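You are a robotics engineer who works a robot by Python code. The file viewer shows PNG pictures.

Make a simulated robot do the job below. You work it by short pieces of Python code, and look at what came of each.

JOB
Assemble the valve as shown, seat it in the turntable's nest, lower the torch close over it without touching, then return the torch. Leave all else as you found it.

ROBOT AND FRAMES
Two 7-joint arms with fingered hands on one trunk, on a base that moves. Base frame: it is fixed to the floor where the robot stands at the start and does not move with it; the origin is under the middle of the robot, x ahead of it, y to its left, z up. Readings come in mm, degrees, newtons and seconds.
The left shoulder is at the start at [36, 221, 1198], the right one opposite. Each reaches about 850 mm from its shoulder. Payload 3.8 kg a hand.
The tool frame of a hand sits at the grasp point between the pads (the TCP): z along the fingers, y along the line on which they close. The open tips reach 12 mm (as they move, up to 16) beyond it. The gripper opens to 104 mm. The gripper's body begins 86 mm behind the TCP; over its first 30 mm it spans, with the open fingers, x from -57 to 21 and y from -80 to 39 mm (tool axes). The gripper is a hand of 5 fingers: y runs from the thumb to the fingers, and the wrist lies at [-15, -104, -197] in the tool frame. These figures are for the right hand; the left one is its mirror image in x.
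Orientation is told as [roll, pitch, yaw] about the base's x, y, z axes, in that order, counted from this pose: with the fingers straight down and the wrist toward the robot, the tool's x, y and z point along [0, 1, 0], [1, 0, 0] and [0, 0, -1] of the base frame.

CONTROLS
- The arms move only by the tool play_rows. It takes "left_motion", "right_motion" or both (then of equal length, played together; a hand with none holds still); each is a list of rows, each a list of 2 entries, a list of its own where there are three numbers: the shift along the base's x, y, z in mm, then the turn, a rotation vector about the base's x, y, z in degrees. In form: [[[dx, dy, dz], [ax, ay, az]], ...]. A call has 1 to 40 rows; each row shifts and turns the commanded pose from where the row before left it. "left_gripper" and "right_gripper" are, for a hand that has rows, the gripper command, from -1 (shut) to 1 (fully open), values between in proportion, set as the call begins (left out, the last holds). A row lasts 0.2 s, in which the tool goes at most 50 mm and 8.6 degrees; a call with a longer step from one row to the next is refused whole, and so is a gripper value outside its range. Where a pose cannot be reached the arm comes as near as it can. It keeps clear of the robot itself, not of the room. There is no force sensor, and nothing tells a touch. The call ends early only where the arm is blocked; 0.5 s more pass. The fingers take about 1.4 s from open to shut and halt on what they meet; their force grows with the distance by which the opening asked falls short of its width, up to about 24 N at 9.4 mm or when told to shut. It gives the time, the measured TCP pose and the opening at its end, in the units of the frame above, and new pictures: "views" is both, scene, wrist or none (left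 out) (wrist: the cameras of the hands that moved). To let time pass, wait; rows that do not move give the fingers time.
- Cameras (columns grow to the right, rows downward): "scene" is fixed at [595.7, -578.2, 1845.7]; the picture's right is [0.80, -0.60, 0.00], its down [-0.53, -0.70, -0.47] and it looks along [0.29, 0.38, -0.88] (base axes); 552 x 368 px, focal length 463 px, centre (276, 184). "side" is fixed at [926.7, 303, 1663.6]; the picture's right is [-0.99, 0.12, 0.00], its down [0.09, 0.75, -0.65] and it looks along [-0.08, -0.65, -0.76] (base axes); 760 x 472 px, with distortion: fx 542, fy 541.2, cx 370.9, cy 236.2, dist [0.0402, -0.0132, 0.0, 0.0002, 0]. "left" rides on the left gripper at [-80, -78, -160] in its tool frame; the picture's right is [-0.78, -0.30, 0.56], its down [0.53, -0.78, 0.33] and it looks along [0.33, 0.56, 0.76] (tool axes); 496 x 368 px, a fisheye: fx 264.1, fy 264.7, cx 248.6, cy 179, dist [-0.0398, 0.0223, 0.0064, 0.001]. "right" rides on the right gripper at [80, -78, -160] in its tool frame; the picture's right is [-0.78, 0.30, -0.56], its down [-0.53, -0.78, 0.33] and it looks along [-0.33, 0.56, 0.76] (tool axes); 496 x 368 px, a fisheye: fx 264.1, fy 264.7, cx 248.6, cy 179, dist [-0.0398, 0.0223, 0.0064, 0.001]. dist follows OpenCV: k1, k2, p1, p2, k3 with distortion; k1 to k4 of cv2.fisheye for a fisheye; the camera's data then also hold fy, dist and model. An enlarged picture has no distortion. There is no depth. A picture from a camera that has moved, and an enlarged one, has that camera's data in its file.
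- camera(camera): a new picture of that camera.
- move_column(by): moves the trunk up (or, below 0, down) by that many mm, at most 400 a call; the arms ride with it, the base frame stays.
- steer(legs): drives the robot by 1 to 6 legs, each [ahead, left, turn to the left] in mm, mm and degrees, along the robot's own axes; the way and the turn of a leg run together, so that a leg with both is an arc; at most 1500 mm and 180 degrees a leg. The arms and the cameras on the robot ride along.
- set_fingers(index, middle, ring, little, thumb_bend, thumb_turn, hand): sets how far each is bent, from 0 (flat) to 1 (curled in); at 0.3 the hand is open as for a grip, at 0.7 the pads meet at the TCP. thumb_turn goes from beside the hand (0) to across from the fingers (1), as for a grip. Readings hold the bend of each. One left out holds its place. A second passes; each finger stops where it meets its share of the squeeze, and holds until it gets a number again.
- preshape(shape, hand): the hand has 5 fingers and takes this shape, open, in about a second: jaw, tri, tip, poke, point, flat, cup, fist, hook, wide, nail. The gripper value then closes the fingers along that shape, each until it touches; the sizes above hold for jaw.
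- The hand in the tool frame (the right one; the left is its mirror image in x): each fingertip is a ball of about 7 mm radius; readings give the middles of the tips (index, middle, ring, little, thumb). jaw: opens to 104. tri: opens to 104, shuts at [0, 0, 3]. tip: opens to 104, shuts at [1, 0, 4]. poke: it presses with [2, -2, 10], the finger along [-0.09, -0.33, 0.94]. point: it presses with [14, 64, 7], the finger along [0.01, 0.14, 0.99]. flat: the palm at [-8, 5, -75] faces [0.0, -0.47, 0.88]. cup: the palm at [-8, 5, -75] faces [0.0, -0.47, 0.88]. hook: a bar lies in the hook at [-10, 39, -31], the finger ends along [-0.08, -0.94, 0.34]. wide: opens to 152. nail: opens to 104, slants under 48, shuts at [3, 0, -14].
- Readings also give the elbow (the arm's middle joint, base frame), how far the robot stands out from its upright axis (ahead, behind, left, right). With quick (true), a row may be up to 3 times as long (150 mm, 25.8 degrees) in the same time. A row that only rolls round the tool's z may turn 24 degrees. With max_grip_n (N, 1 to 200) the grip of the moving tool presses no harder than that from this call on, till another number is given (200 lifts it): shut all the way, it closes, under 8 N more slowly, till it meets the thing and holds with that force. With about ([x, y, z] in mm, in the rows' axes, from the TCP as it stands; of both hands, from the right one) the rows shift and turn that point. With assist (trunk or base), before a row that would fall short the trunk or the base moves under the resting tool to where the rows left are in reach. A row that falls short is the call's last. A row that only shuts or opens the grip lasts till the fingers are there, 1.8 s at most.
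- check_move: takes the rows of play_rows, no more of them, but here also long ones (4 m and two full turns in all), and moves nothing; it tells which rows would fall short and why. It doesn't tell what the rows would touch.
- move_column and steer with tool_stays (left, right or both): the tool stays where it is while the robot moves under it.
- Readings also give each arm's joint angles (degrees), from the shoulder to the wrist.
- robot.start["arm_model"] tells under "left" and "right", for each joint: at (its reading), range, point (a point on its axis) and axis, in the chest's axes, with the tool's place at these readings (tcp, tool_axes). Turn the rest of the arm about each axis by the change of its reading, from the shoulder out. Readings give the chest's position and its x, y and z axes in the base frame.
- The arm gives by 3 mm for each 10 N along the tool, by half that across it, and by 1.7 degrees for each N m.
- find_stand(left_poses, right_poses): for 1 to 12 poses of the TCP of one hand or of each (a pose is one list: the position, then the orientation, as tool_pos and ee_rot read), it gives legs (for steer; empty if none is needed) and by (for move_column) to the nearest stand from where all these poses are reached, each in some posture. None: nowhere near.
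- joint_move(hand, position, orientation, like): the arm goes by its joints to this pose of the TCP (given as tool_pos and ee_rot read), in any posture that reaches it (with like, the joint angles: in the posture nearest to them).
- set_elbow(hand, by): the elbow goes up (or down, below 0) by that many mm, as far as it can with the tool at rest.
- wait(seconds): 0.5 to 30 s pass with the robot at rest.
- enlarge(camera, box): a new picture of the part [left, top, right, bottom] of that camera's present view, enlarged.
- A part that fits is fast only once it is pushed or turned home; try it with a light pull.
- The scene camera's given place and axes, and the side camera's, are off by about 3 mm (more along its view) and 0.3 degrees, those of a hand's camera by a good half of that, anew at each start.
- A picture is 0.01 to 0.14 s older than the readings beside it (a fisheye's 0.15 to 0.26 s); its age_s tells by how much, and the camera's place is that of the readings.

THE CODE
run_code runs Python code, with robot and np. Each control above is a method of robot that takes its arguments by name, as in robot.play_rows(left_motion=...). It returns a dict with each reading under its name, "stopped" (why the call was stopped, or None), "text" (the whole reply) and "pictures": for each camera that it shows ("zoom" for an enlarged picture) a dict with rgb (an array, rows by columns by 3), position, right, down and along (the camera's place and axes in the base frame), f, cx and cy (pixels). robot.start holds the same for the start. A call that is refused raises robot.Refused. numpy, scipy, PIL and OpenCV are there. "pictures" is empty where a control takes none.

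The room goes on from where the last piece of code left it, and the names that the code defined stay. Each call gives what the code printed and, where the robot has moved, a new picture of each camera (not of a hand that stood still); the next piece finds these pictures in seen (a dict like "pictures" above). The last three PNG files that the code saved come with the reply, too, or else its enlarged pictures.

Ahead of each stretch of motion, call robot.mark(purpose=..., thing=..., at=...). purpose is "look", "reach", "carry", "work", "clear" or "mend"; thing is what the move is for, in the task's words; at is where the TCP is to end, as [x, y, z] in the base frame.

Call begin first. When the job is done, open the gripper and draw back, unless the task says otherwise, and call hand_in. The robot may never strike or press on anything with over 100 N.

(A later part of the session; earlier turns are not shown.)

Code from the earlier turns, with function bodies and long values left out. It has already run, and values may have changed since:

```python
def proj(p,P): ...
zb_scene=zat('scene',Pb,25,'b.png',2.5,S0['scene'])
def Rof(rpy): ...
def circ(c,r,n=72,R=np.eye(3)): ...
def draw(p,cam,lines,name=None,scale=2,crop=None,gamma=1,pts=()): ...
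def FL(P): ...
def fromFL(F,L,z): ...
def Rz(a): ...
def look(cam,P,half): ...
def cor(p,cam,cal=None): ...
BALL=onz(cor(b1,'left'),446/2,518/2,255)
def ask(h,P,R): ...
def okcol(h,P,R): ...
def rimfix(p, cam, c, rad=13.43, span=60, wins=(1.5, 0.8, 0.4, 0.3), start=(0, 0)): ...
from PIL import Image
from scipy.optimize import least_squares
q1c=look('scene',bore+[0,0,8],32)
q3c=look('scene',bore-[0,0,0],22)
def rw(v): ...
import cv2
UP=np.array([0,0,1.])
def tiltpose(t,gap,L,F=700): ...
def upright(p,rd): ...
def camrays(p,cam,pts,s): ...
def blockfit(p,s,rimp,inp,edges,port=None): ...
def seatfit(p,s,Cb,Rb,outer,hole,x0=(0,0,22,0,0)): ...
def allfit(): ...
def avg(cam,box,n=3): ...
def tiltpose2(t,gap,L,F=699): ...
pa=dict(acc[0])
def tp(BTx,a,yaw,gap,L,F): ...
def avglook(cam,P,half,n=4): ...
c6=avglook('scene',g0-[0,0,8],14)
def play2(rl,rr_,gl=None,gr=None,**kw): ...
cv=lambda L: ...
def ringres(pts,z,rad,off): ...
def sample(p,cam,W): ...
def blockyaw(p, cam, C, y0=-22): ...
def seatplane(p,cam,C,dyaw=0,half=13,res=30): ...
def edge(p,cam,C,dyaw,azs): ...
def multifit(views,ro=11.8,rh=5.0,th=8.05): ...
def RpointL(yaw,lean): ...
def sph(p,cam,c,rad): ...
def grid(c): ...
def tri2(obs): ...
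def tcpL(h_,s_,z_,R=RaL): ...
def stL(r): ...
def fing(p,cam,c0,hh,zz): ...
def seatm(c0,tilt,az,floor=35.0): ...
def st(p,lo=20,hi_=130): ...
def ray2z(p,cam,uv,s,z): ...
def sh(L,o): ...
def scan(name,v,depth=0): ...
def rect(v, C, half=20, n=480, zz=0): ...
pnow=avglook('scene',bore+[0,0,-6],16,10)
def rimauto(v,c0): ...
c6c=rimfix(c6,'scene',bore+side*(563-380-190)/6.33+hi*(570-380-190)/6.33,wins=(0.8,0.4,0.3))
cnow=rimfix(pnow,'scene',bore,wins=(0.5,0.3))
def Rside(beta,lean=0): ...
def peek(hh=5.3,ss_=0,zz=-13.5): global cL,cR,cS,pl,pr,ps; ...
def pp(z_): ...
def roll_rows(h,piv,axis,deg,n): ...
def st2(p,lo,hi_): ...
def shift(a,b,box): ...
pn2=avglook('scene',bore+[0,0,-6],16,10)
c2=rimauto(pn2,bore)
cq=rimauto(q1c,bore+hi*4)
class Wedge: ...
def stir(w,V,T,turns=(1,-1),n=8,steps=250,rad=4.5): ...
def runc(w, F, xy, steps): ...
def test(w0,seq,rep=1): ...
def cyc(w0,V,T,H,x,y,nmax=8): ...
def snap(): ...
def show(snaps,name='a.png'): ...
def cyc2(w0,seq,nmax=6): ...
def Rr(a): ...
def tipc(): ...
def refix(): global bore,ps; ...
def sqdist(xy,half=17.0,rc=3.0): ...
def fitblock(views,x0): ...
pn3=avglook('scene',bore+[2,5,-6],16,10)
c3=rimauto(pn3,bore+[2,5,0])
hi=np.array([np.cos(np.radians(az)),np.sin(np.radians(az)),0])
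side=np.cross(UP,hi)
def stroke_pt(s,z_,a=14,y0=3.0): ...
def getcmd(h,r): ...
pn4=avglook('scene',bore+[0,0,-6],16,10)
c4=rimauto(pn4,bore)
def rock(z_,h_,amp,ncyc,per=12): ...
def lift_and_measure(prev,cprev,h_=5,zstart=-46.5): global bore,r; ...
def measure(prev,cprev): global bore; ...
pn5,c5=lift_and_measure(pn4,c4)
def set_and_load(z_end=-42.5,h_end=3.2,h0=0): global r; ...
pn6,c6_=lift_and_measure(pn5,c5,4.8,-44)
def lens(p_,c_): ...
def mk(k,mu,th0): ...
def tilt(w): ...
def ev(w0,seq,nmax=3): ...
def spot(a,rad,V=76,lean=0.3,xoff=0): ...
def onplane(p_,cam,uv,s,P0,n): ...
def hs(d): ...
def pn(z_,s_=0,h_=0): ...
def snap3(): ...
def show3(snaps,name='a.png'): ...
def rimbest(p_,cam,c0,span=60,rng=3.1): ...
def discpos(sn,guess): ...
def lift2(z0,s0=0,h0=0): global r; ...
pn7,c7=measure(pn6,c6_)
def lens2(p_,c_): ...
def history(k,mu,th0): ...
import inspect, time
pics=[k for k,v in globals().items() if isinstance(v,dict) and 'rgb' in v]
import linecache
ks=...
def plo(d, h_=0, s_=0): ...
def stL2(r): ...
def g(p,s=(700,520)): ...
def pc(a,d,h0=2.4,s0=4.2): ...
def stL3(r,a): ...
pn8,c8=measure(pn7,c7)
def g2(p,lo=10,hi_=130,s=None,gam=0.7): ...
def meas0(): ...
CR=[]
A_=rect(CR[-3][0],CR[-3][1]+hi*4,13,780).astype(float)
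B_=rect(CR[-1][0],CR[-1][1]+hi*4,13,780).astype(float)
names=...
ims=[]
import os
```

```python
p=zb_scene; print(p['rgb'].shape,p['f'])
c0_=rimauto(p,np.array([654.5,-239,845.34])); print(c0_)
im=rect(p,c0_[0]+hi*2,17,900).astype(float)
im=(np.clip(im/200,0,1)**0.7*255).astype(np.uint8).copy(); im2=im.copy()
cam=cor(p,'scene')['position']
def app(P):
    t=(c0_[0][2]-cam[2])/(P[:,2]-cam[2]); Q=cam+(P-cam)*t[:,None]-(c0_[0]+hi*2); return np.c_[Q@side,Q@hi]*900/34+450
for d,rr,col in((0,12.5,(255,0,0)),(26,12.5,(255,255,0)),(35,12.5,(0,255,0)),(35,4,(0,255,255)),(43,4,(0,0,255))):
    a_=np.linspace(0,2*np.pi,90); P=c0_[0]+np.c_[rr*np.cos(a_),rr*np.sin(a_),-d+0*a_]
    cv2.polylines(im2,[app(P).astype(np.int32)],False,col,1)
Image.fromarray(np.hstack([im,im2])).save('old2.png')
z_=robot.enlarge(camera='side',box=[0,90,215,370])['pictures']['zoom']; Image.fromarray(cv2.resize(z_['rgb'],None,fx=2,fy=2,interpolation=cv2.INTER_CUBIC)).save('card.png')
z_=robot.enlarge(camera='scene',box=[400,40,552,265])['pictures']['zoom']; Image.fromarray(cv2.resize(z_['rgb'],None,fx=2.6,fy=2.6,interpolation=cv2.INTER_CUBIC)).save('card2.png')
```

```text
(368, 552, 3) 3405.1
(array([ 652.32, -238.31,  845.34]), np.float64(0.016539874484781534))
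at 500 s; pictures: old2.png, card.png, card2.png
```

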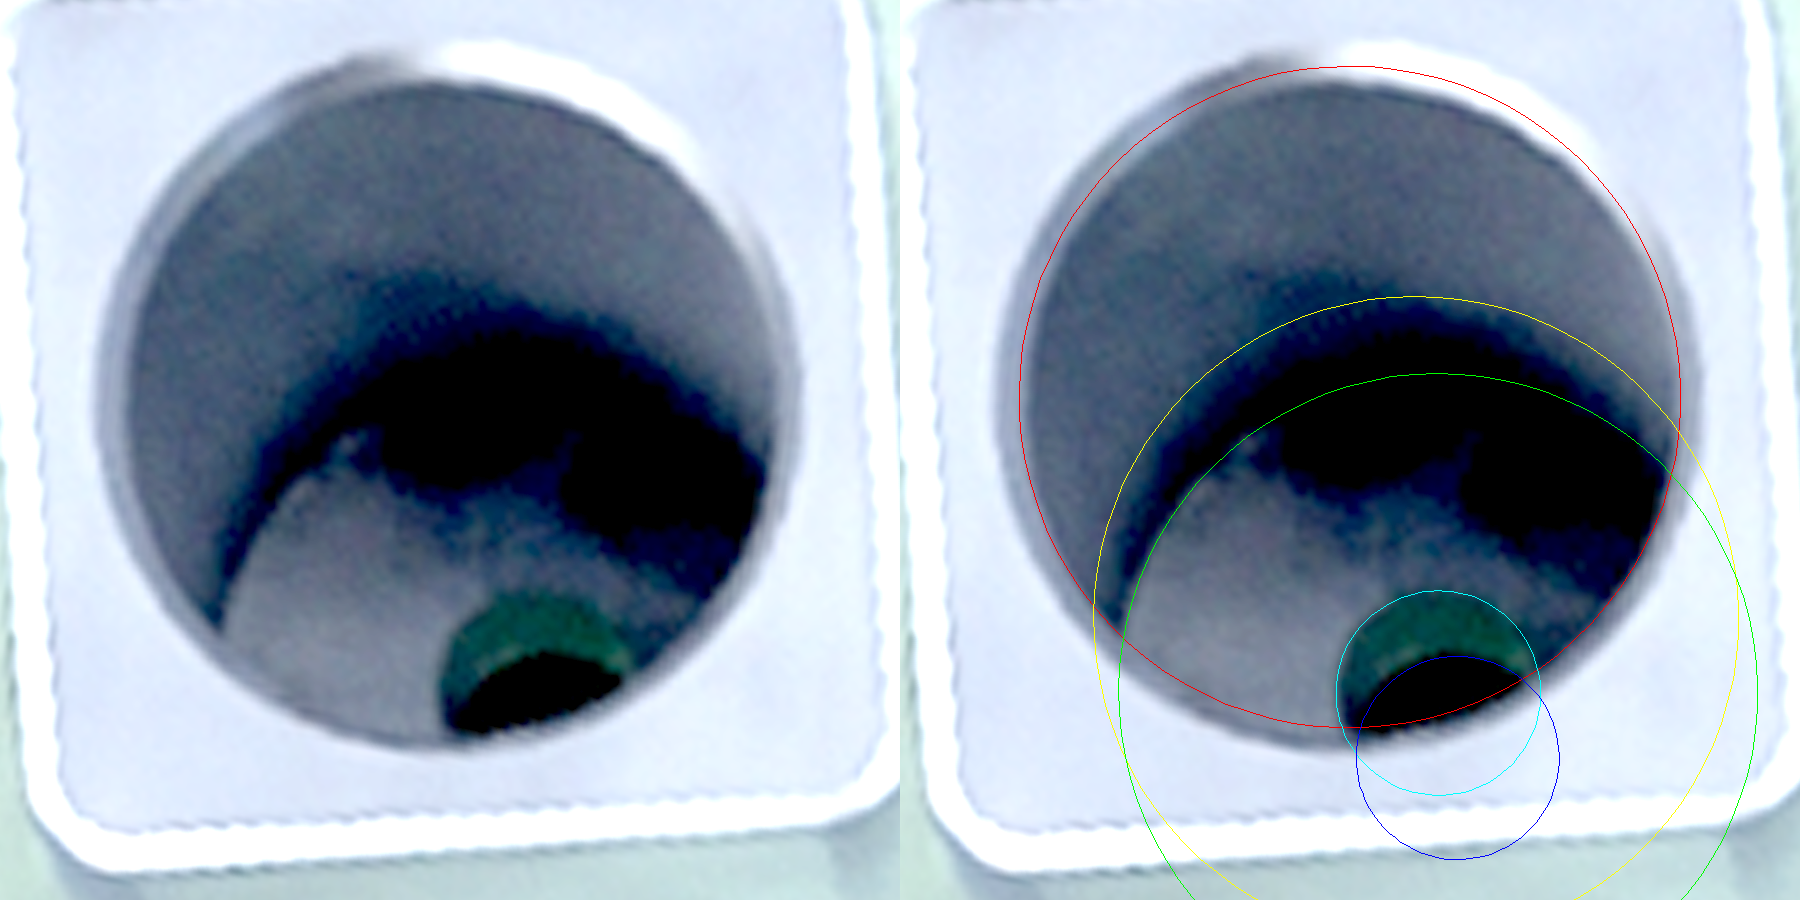

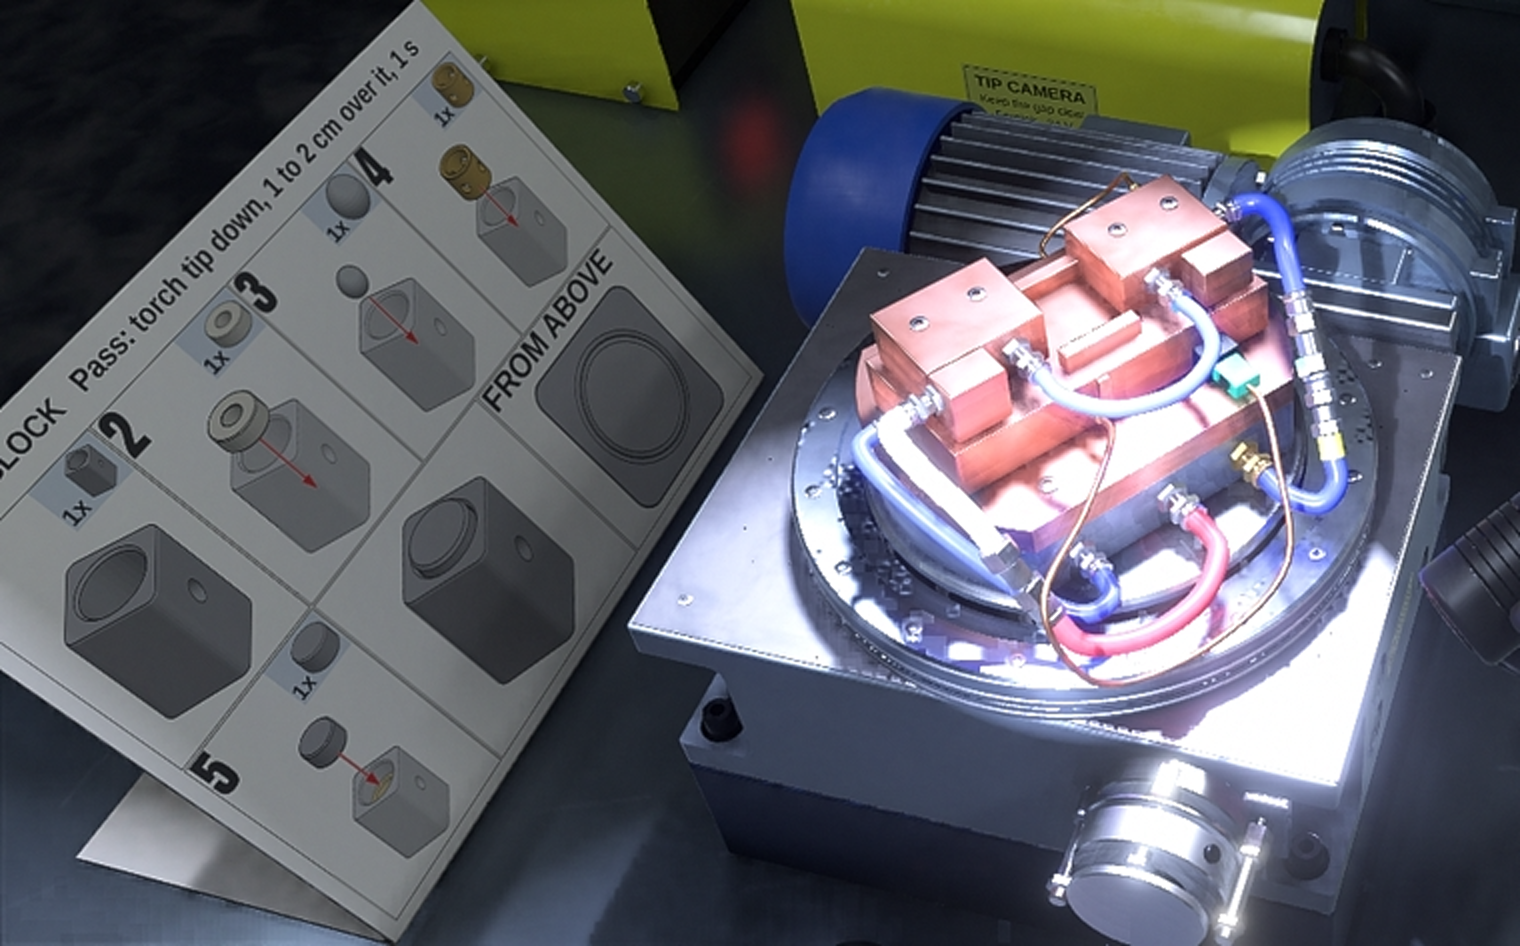

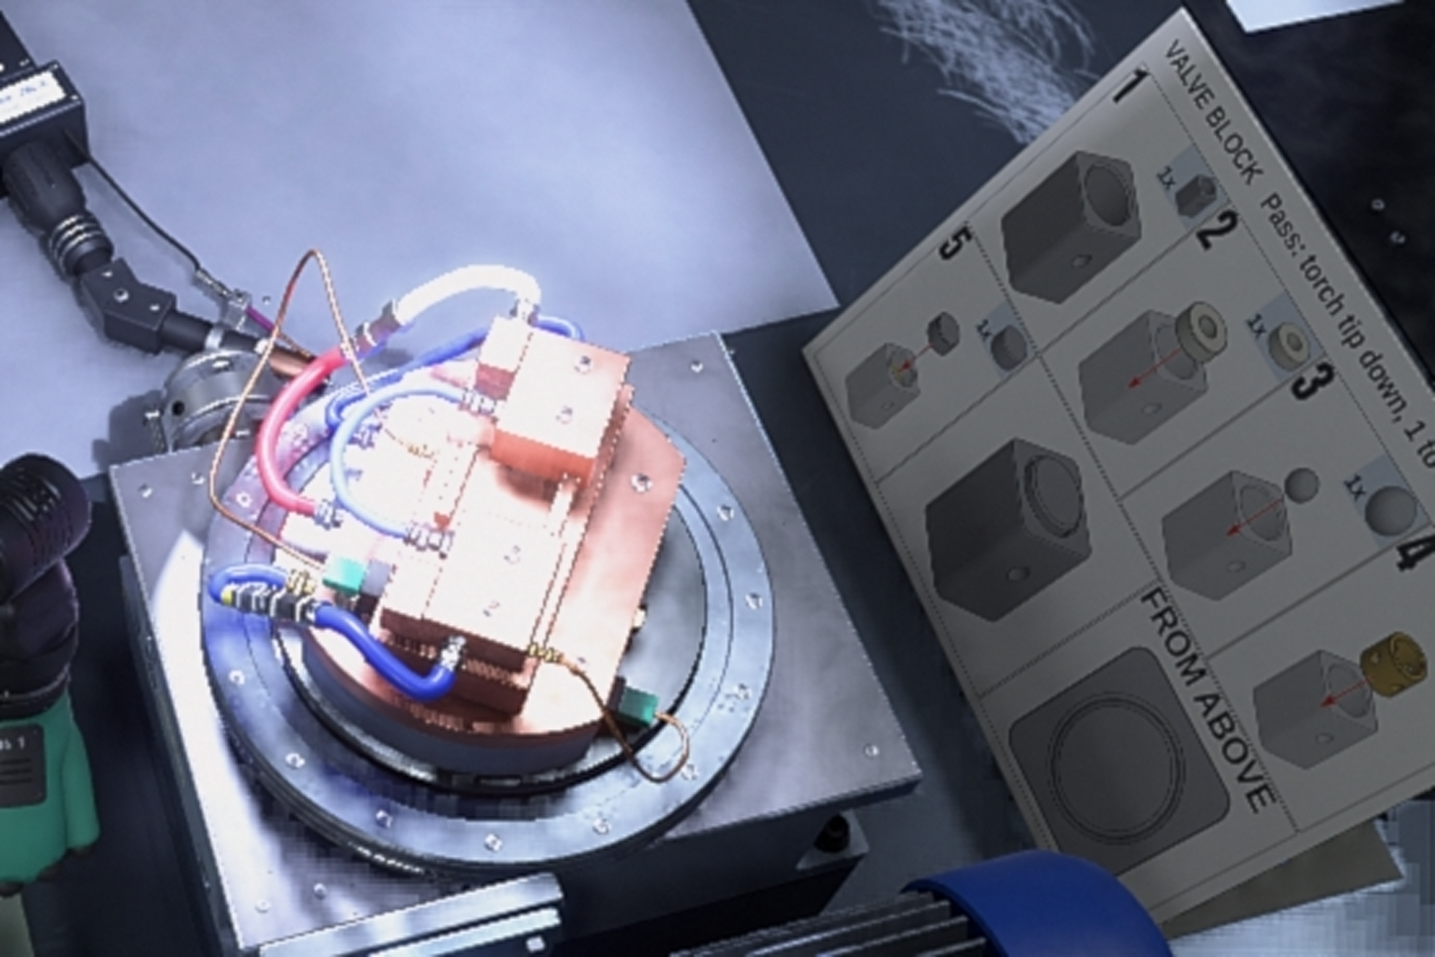

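```python
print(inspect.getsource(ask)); print(BALL, FL(BALL))
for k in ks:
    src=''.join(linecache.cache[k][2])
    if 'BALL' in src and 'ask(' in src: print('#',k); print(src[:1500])
```

```text
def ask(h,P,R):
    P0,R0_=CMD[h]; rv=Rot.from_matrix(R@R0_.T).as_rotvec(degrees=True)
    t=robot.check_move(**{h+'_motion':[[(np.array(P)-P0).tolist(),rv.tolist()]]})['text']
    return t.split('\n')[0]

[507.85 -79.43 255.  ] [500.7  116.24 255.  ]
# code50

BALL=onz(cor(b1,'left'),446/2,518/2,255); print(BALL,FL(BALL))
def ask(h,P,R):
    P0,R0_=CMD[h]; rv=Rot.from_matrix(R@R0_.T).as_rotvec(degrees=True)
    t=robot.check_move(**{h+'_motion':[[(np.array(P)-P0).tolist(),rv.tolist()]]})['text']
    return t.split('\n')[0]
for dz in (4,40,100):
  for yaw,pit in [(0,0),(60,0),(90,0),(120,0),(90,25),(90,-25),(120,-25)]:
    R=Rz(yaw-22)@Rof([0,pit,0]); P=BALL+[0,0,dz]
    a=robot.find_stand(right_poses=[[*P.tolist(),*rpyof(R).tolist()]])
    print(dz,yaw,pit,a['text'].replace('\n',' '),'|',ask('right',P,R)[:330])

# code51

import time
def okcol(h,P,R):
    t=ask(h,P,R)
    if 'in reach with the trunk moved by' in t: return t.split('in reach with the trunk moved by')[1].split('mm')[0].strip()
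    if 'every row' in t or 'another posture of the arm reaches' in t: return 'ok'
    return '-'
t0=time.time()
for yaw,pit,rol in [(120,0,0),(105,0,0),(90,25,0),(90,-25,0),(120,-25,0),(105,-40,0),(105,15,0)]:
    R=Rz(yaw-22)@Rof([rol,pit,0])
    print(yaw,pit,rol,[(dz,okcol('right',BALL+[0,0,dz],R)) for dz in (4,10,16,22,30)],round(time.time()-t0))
at 500 s; pictures: none, as the robot has not moved
```

```python
R_=Rz(110-22)@Rof([0,0,0])
for dz in (4,16,22,40): print(dz,ask('right',BALL+[0,0,dz],R_)[:600])
c=robot.camera(camera='left')['pictures']['left']
Image.fromarray(c['rgb']).resize((992,736)).save('a.png')
for cam in('scene','left','right','side'):
    try:
        p=look(cam,BALL,70); Image.fromarray(g2(p,0,220,1.5)).save('ball_%s.png'%cam); print(cam,'ok')
    except Exception as e: print(cam,repr(e)[:100])
```

```text
4 right hand would fall short: row 1 (row 1: the arm is stretched; short by 423.0 mm and 83.0 degrees; no clear posture reaches the last pose from here; with assist the robot looks for a place from which the rows are in reach)
16 right hand would fall short: row 1 (row 1: the arm is stretched; short by 410.0 mm and 82.0 degrees; no clear posture reaches the last pose from here; with assist the robot looks for a place from which the rows are in reach)
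22 right hand would fall short: row 1 (row 1: the arm is stretched; short by 404.0 mm and 82.0 degrees; the last pose is in reach with the trunk moved by -300.0 mm; with assist the robot looks for a place from which the rows are in reach)
40 right hand would fall short: row 1 (row 1: the arm is stretched; short by 385.0 mm and 80.0 degrees; the last pose is in reach with the trunk moved by -300.0 mm; with assist the robot looks for a place from which the rows are in reach)
scene ok
left ok
right ok
side ok
at 500 s; pictures: scene, side, ball_left.png, ball_right.png, ball_side.png
```

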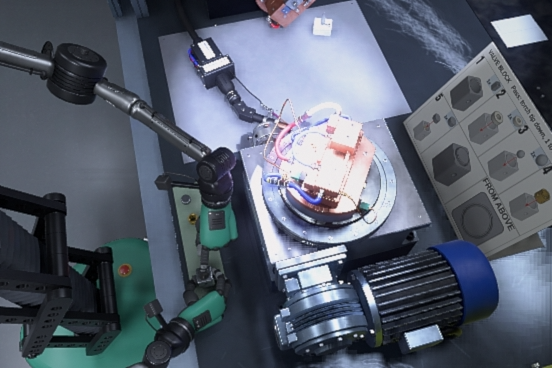

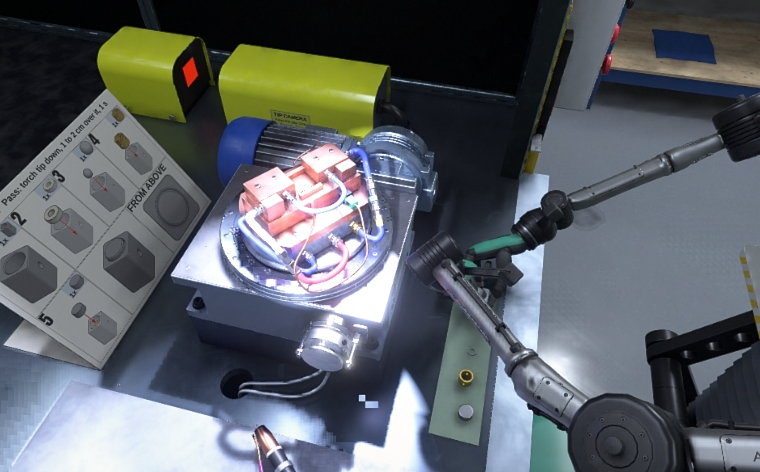

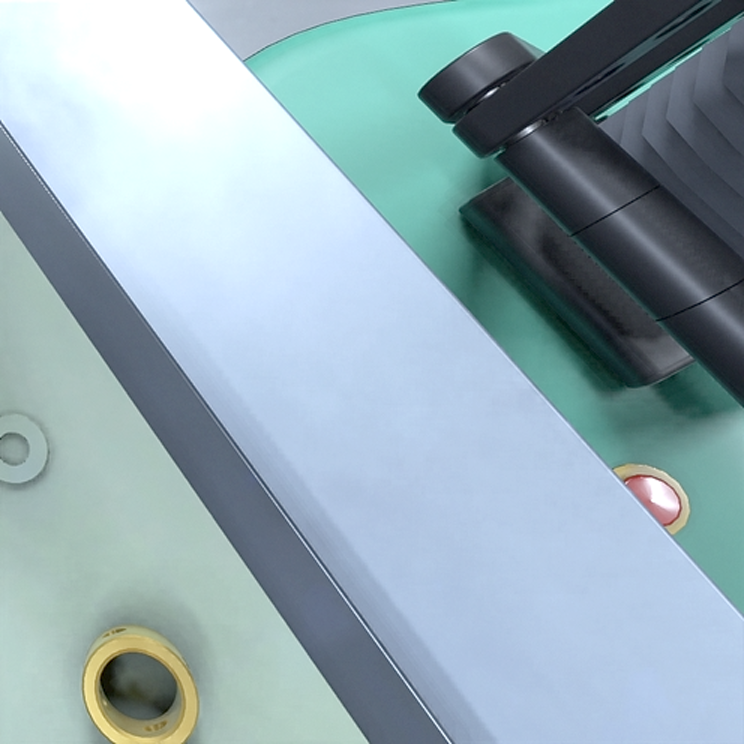

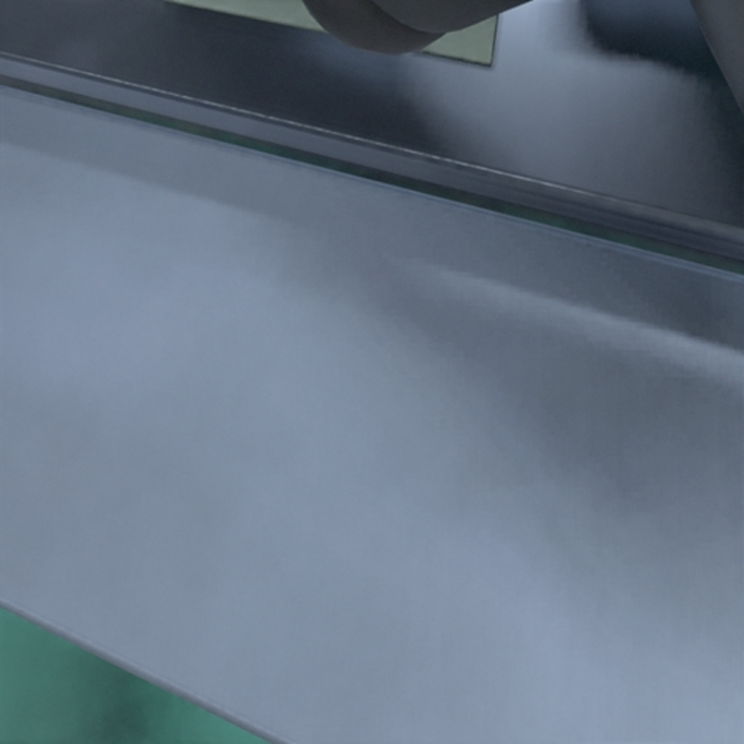

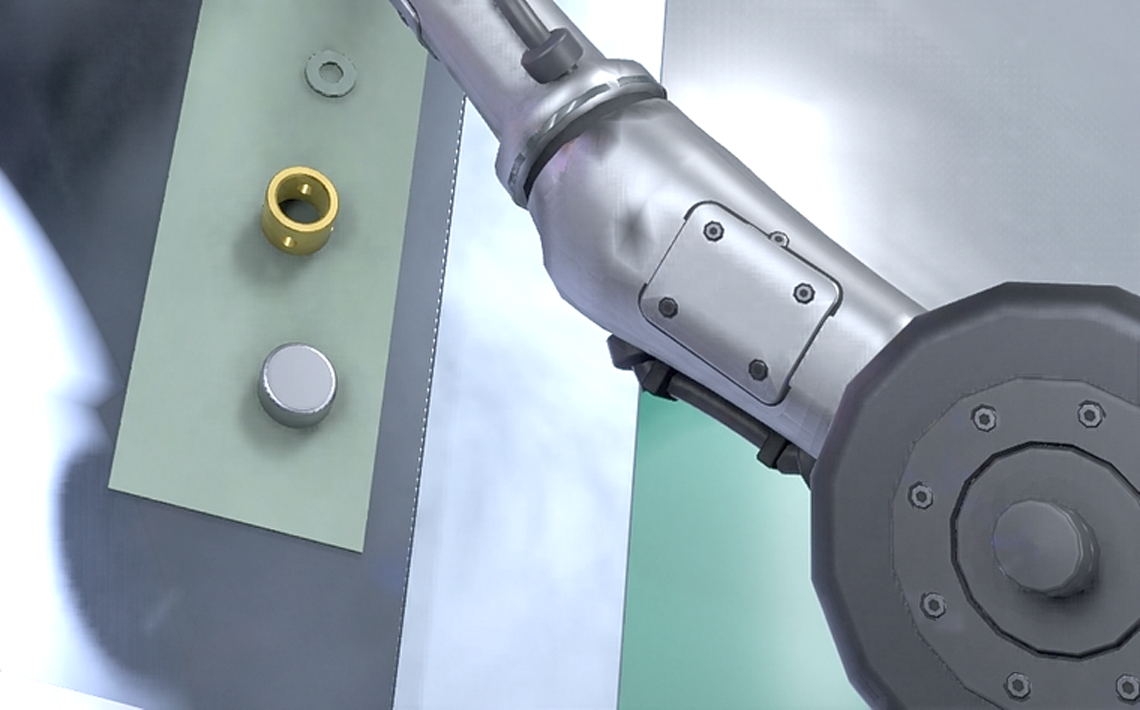

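```python
p=look('scene',BALL,60); draw(p,'scene',[circ(BALL,25)],'ballv.png',scale=2,gamma=0.7)
def minz(h,F,L,R_,lo=225,hi_=300):
    ok=lambda z:okcol(h,np.array(fromFL(F,L,z)),R_)
    if ok(hi_)=='-': return None
    while hi_-lo>1.5:
        m=(lo+hi_)/2
        if ok(m)=='-': lo=m
        else: hi_=m
    return round(hi_,1),ok(hi_)
t_=time.time()
print('right tri',minz('right',500.7,116.2,Rz(110-22)@Rof([0,0,0])),time.time()-t_)
print('left point',minz('left',500.7,225.8,Rz(-110-22)@Rof([0,0,0])),time.time()-t_)
```

```text
right tri (276.6, '-300.0') 4.54391622543335
left point (274.2, '-300.0') 9.086345195770264
at 500 s; pictures: scene, side, ballv.png
```

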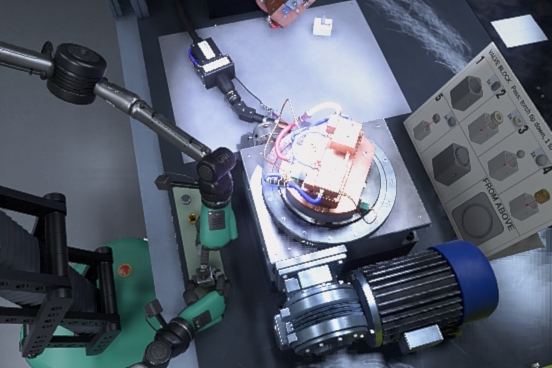

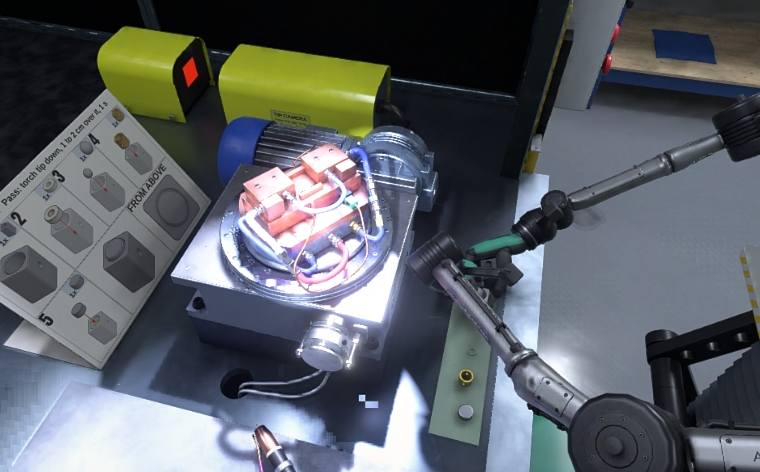

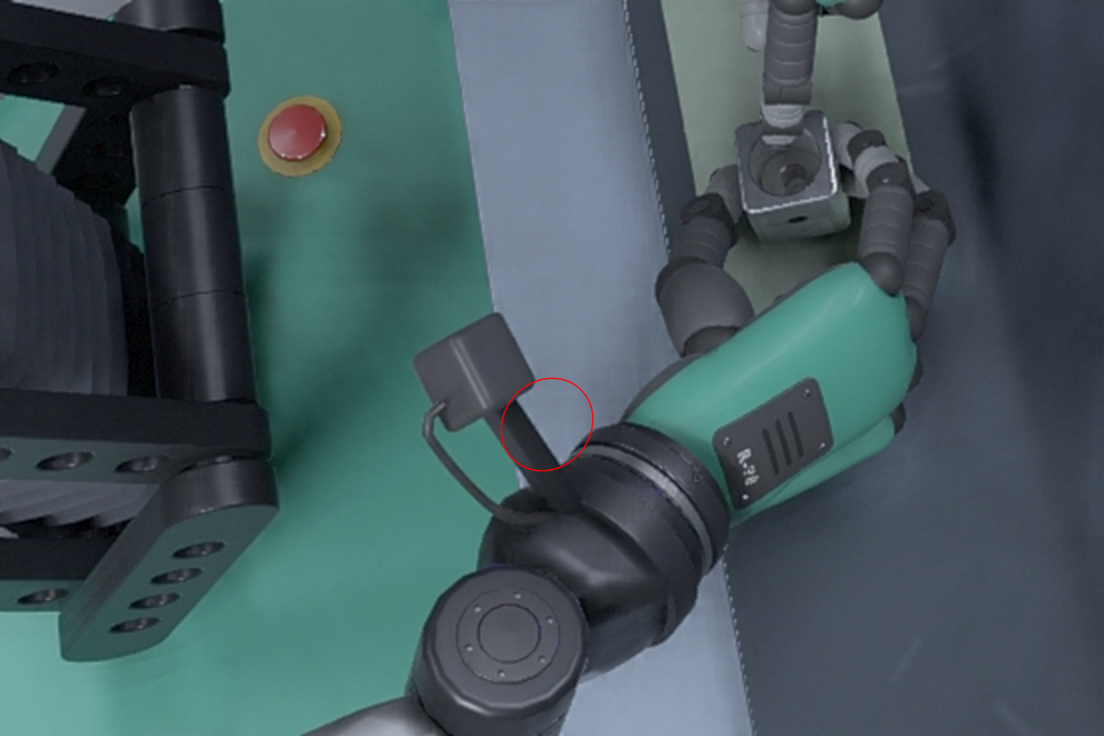

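```python
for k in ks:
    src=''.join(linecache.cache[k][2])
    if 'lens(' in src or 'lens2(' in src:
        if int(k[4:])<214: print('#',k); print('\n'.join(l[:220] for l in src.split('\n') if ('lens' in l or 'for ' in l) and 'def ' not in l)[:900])
sc=[n for n in pics if isinstance(globals()[n],dict) and np.allclose(globals()[n].get('position',[0,0,0]),[595.7,-578.2,1845.7],atol=2)]
print([(n,round(globals()[n]['f'])) for n in sc])
```

```text
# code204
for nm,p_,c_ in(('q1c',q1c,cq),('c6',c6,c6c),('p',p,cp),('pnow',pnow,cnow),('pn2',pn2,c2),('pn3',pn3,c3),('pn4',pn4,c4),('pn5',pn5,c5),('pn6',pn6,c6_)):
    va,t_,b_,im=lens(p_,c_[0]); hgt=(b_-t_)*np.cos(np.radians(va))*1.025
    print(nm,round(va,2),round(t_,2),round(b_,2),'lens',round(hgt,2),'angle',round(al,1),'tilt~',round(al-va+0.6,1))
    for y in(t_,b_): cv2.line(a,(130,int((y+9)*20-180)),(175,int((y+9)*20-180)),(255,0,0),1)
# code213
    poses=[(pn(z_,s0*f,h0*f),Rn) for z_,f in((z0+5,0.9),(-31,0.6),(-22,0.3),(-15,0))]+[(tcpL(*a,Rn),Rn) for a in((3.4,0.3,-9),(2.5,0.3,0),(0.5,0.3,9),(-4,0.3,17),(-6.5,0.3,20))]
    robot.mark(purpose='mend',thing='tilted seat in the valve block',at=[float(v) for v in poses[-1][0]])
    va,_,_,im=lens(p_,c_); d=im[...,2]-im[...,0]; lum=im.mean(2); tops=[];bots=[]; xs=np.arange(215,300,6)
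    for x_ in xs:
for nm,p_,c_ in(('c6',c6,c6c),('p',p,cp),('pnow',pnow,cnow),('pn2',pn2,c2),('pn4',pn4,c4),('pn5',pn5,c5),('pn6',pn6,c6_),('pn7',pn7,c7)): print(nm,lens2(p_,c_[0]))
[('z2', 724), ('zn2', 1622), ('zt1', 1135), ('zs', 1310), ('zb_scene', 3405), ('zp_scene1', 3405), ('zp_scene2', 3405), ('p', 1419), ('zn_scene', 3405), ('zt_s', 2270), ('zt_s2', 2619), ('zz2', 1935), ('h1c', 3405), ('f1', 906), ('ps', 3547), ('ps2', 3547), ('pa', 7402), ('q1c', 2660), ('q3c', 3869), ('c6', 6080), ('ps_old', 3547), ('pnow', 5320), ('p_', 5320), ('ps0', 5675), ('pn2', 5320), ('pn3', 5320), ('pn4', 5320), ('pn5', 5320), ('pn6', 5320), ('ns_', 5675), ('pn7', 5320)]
at 500 s; pictures: none, as the robot has not moved
```

```python
ims=[]
for nm,p_,c_ in(('q1c',q1c,cq),('pa',pa,None),('q3c',q3c,None),('c6',c6,c6c),('pnow',pnow,cnow),('now',CR[-1][0],(CR[-1][1],))):
    if c_ is None:
        c_=rimauto(p_,np.array([652.5,-239.5,845.34]))
    print(nm,c_)
    im=rect(p_,c_[0]+hi*3,15,600).copy(); cv2.putText(im,nm,(5,25),0,0.8,(255,0,0),2)
    for y in range(0,600,40): cv2.line(im,(0,y),(12,y),(255,0,0),1)
    ims.append(im)
Image.fromarray(np.vstack([np.hstack(ims[:3]),np.hstack(ims[3:])])).save('old3.png')
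```

```text
q1c (array([ 652.02, -238.31,  845.34]), np.float64(0.011998400300302827))
pa (array([ 645.71, -239.82,  845.34]), np.float64(0.0))
q3c (array([ 657.27, -244.94,  845.34]), np.float64(0.004985714689543268))
c6 (array([ 654.74, -234.6 ,  845.34]), np.float64(0.010251673732005336))
pnow (array([ 655.93, -234.9 ,  845.34]), np.float64(0.012588368718671522))
now (array([ 657.9 , -235.45,  845.34]),)
at 500 s; pictures: old3.png
```

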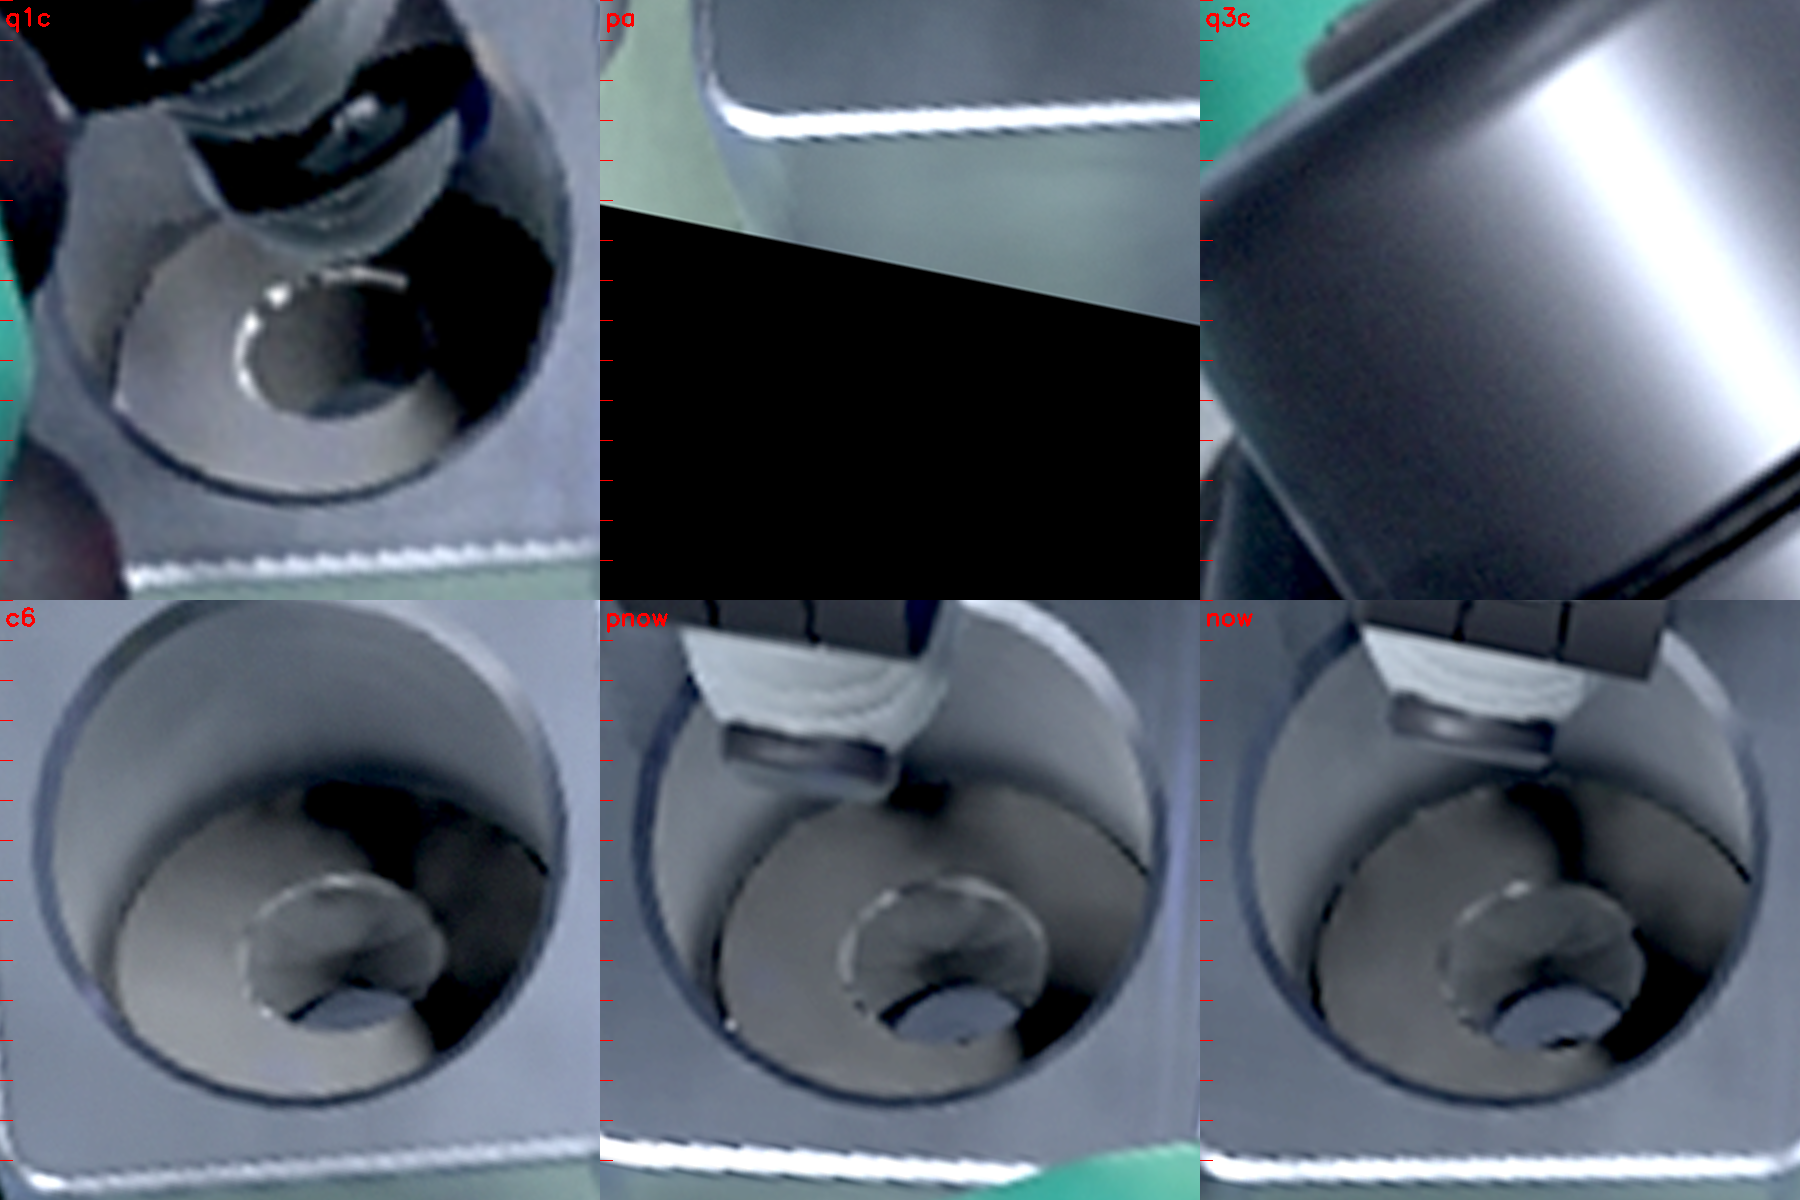

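```python
for nm,p_,c_ in(('c6',c6,c6c),('pnow',pnow,cnow),('pn2',pn2,c2),('pn3',pn3,c3),('pn4',pn4,c4),('pn5',pn5,c5),('pn6',pn6,c6_),('pn7',pn7,c7),('pn8',pn8,c8),('now',CR[-1][0],(CR[-1][1],))):
    try:
        cc=np.array(rimfix(p_,'scene',np.array(c_[0]),wins=(0.9,0.4,0.3))[0])
        print(nm,np.round(cc,2),[float(v) for v in lens2(p_,cc)])
    except Exception as e: print(nm,'err',repr(e)[:80])
def al(p_,c_):
    n=600; half=10; g_=(np.arange(n)+0.5)/n*2*half-half; A,B=np.meshgrid(g_,g_)
    v=cor(p_,'scene')['position']-c_; u1=np.r_[v[:2]/np.linalg.norm(v[:2]),0]; u2=np.cross(UP,u1)
    P=c_+7*u1+A[...,None]*u2+B[...,None]*u1; uv=proj(cor(p_,'scene'),P.reshape(-1,3)).reshape(n,n,2).astype(np.float32)-0.5
    im=cv2.remap(st(p_)['rgb'],uv[...,0],uv[...,1],cv2.INTER_CUBIC).copy()
    for y in range(30,600,60): cv2.line(im,(0,y),(600,y),(255,60,60),1) if y in(390,450,210) else None
    return im
Image.fromarray(np.vstack([np.hstack([al(c6,c6c[0]),al(pnow,cnow[0]),al(pn2,c2[0])]),np.hstack([al(pn4,c4[0]),al(pn6,c6_[0]),al(CR[-1][0],CR[-1][1])])])).save('old4.png')
```

```text
c6 [ 654.73 -234.6   845.34] [24.95, 8.02, 10.08, 0.51]
pnow [ 655.93 -234.9   845.34] [22.42, 7.9, 10.54, 0.43]
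pn2 [ 653.68 -235.05  845.34] [22.04, 7.88, 10.6, 0.69]
pn3 [ 658.72 -227.64  845.34] [22.17, 8.08, 10.68, 0.51]
pn4 [ 659.14 -232.73  845.34] [22.38, 8.01, 10.62, 0.52]
pn5 [ 658.13 -231.37  845.34] [21.93, 8.06, 10.76, 0.32]
pn6 [ 657.71 -232.25  845.34] [21.32, 7.85, 10.69, 0.04]
pn7 [ 656.71 -232.89  845.34] [21.74, 7.96, 10.72, 0.16]
pn8 [ 657.89 -237.06  845.34] [21.98, 7.87, 10.62, 0.15]
now [ 657.9  -235.46  845.34] [22.04, 7.9, 10.62, 0.07]
at 500 s; pictures: old4.png
```

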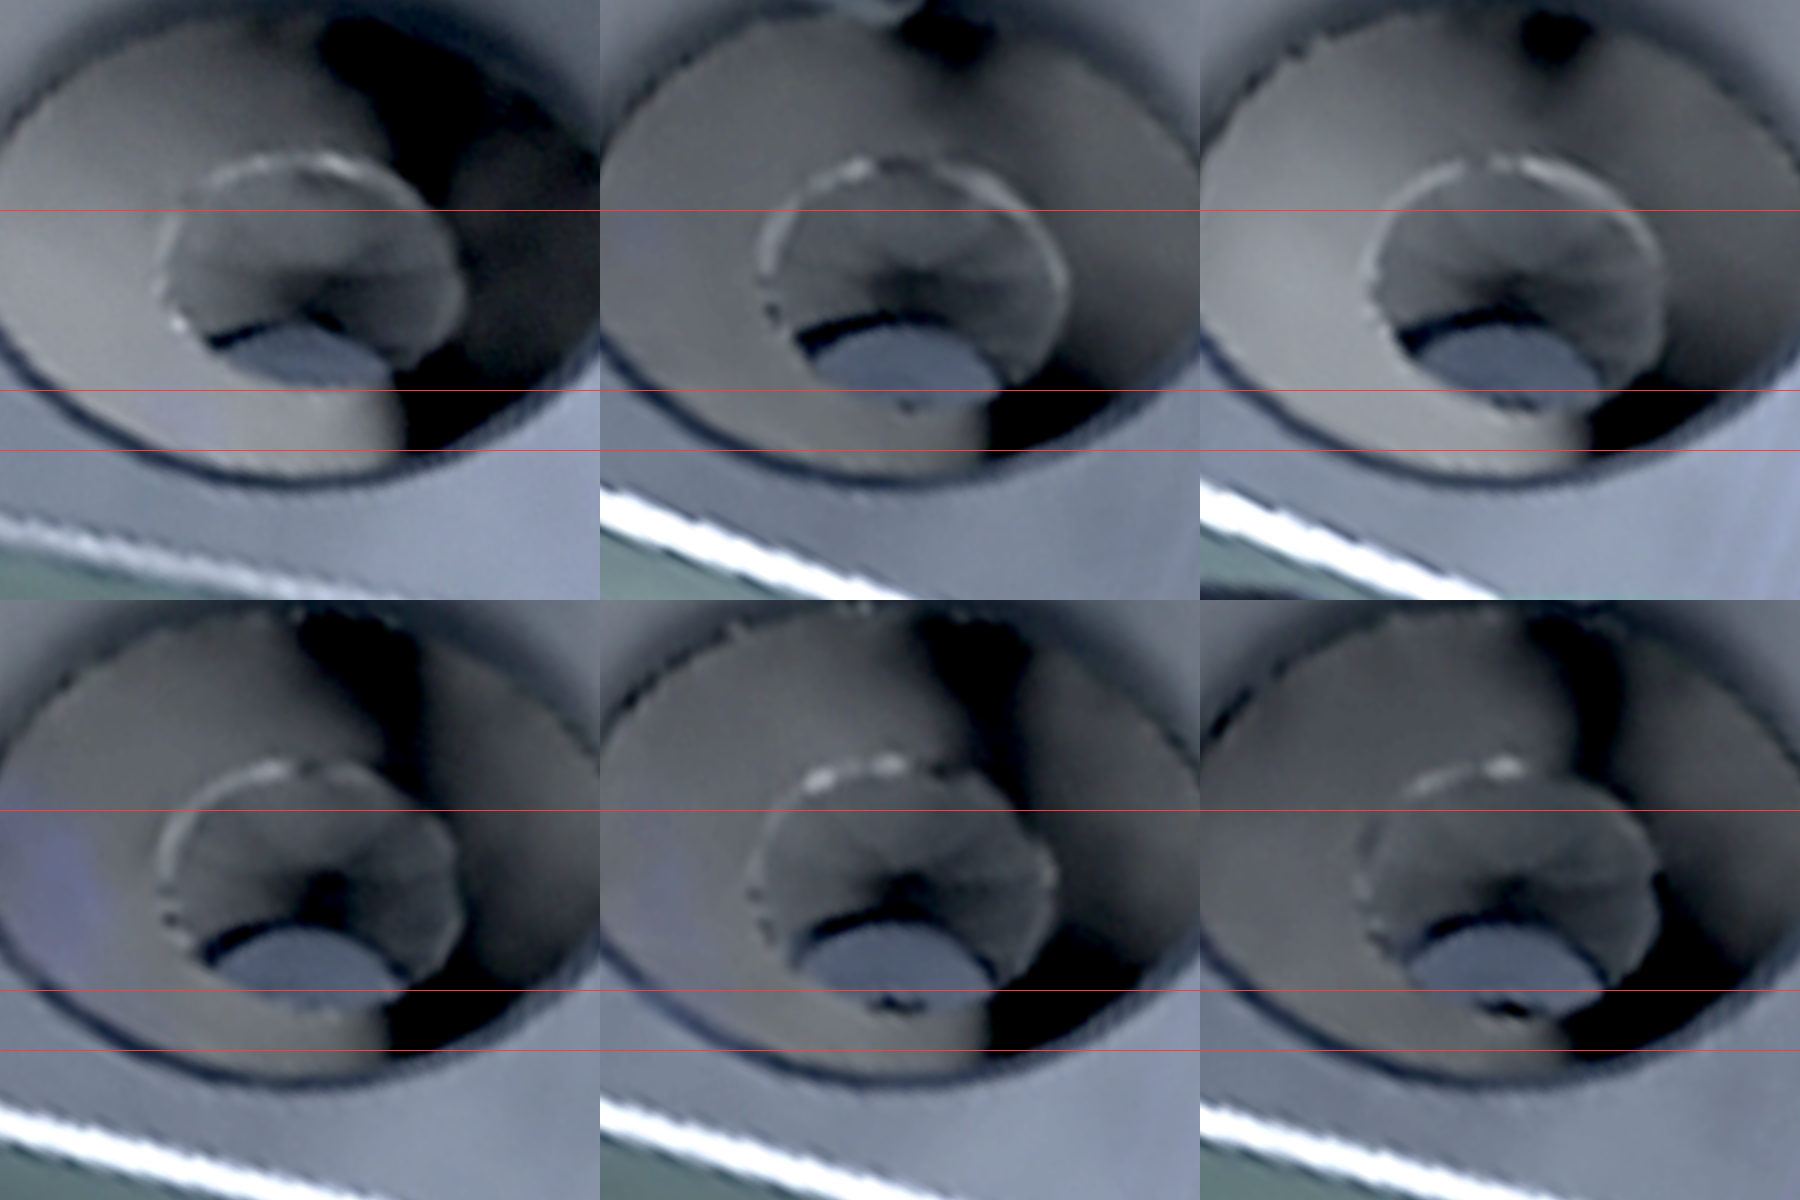

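```python
def lens3(p_,c_,show=False):
    n=520; half=13; g_=(np.arange(n)+0.5)/n*2*half-half; A,B=np.meshgrid(g_,g_)
    v=cor(p_,'scene')['position']-c_; u1=np.r_[v[:2]/np.linalg.norm(v[:2]),0]; u2=np.cross(UP,u1); ta_=np.linalg.norm(v[:2])/v[2]
    P=c_+4*u1+A[...,None]*u2+B[...,None]*u1; uv=proj(cor(p_,'scene'),P.reshape(-1,3)).reshape(n,n,2).astype(np.float32)-0.5
    im=cv2.GaussianBlur(cv2.remap(p_['rgb'].astype(np.float32),uv[...,0],uv[...,1],cv2.INTER_CUBIC),(0,0),2)
    d=im[...,2]-im[...,0]; lum=im.mean(2)
    def pk(y,a,b):
        i=a+np.argmax(y[a:b]); return i+0.5*(y[i-1]-y[i+1])/(y[i-1]-2*y[i]+y[i+1])
    xs=np.r_[np.arange(205,235,4),np.arange(290,312,4)]
    bots=np.array([pk(-np.gradient(d[:,x_-2:x_+3].mean(1)),355,420) for x_ in xs])
    s=least_squares(lambda q:q[0]-0.0042*(xs-q[1])**2-bots,[395,260],loss='soft_l1'); q=s.x
    ref=np.median(lum[355:372,245:275]); roi=lum[378:410,228:285]
    sl=np.clip((ref*0.8-roi)/(ref*0.8-lum[378:410,228:285].min()+1e-6),0,1)
    return round(q[0]/20-9-(ta_-0.3455)*21,2),round(q[1]/20-13,2),round(float(np.std(s.fun))/20,2),im
ims=[]
for nm,p_,c_ in(('c6',c6,c6c),('pnow',pnow,cnow),('pn2',pn2,c2),('pn3',pn3,c3),('pn4',pn4,c4),('pn5',pn5,c5),('pn6',pn6,c6_),('pn7',pn7,c7),('pn8',pn8,c8))+tuple(('w%d'%i,m[0],(m[1],)) for i,m in enumerate(CR)):
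    cc=np.array(rimfix(p_,'scene',np.array(c_[0]),wins=(0.9,0.4,0.3))[0]); o=lens3(p_,cc); print(nm,[float(v) for v in o[:3]])
    a=(np.clip((o[3][300:440,160:360]-15)/60,0,1)*255).astype(np.uint8); a=cv2.resize(a,None,fx=2.2,fy=2.2,interpolation=cv2.INTER_CUBIC); cv2.putText(a,nm,(5,25),0,0.8,(255,0,0),2); cv2.line(a,(0,205),(60,205),(255,0,0),1); cv2.line(a,(380,205),(440,205),(255,0,0),1); ims.append(a)
Image.fromarray(np.vstack([np.hstack(ims[i:i+4]) for i in(0,4,8,12)])).save('old5.png')
```

```text
c6 [9.87, 0.75, 0.14]
pnow [10.51, 0.98, 0.09]
pn2 [10.63, 1.45, 0.09]
pn3 [10.46, 0.92, 0.1]
pn4 [10.49, 0.85, 0.04]
pn5 [10.64, 0.71, 0.08]
pn6 [10.66, 0.51, 0.09]
pn7 [10.73, 0.75, 0.07]
pn8 [10.72, 0.53, 0.08]
w0 [10.79, 0.81, 0.06]
w1 [10.75, 0.83, 0.1]
w2 [10.71, 0.81, 0.07]
w3 [10.68, 0.7, 0.08]
w4 [10.74, 0.67, 0.06]
w5 [10.77, 0.78, 0.09]
w6 [10.79, 0.63, 0.1]
at 500 s; pictures: old5.png
```

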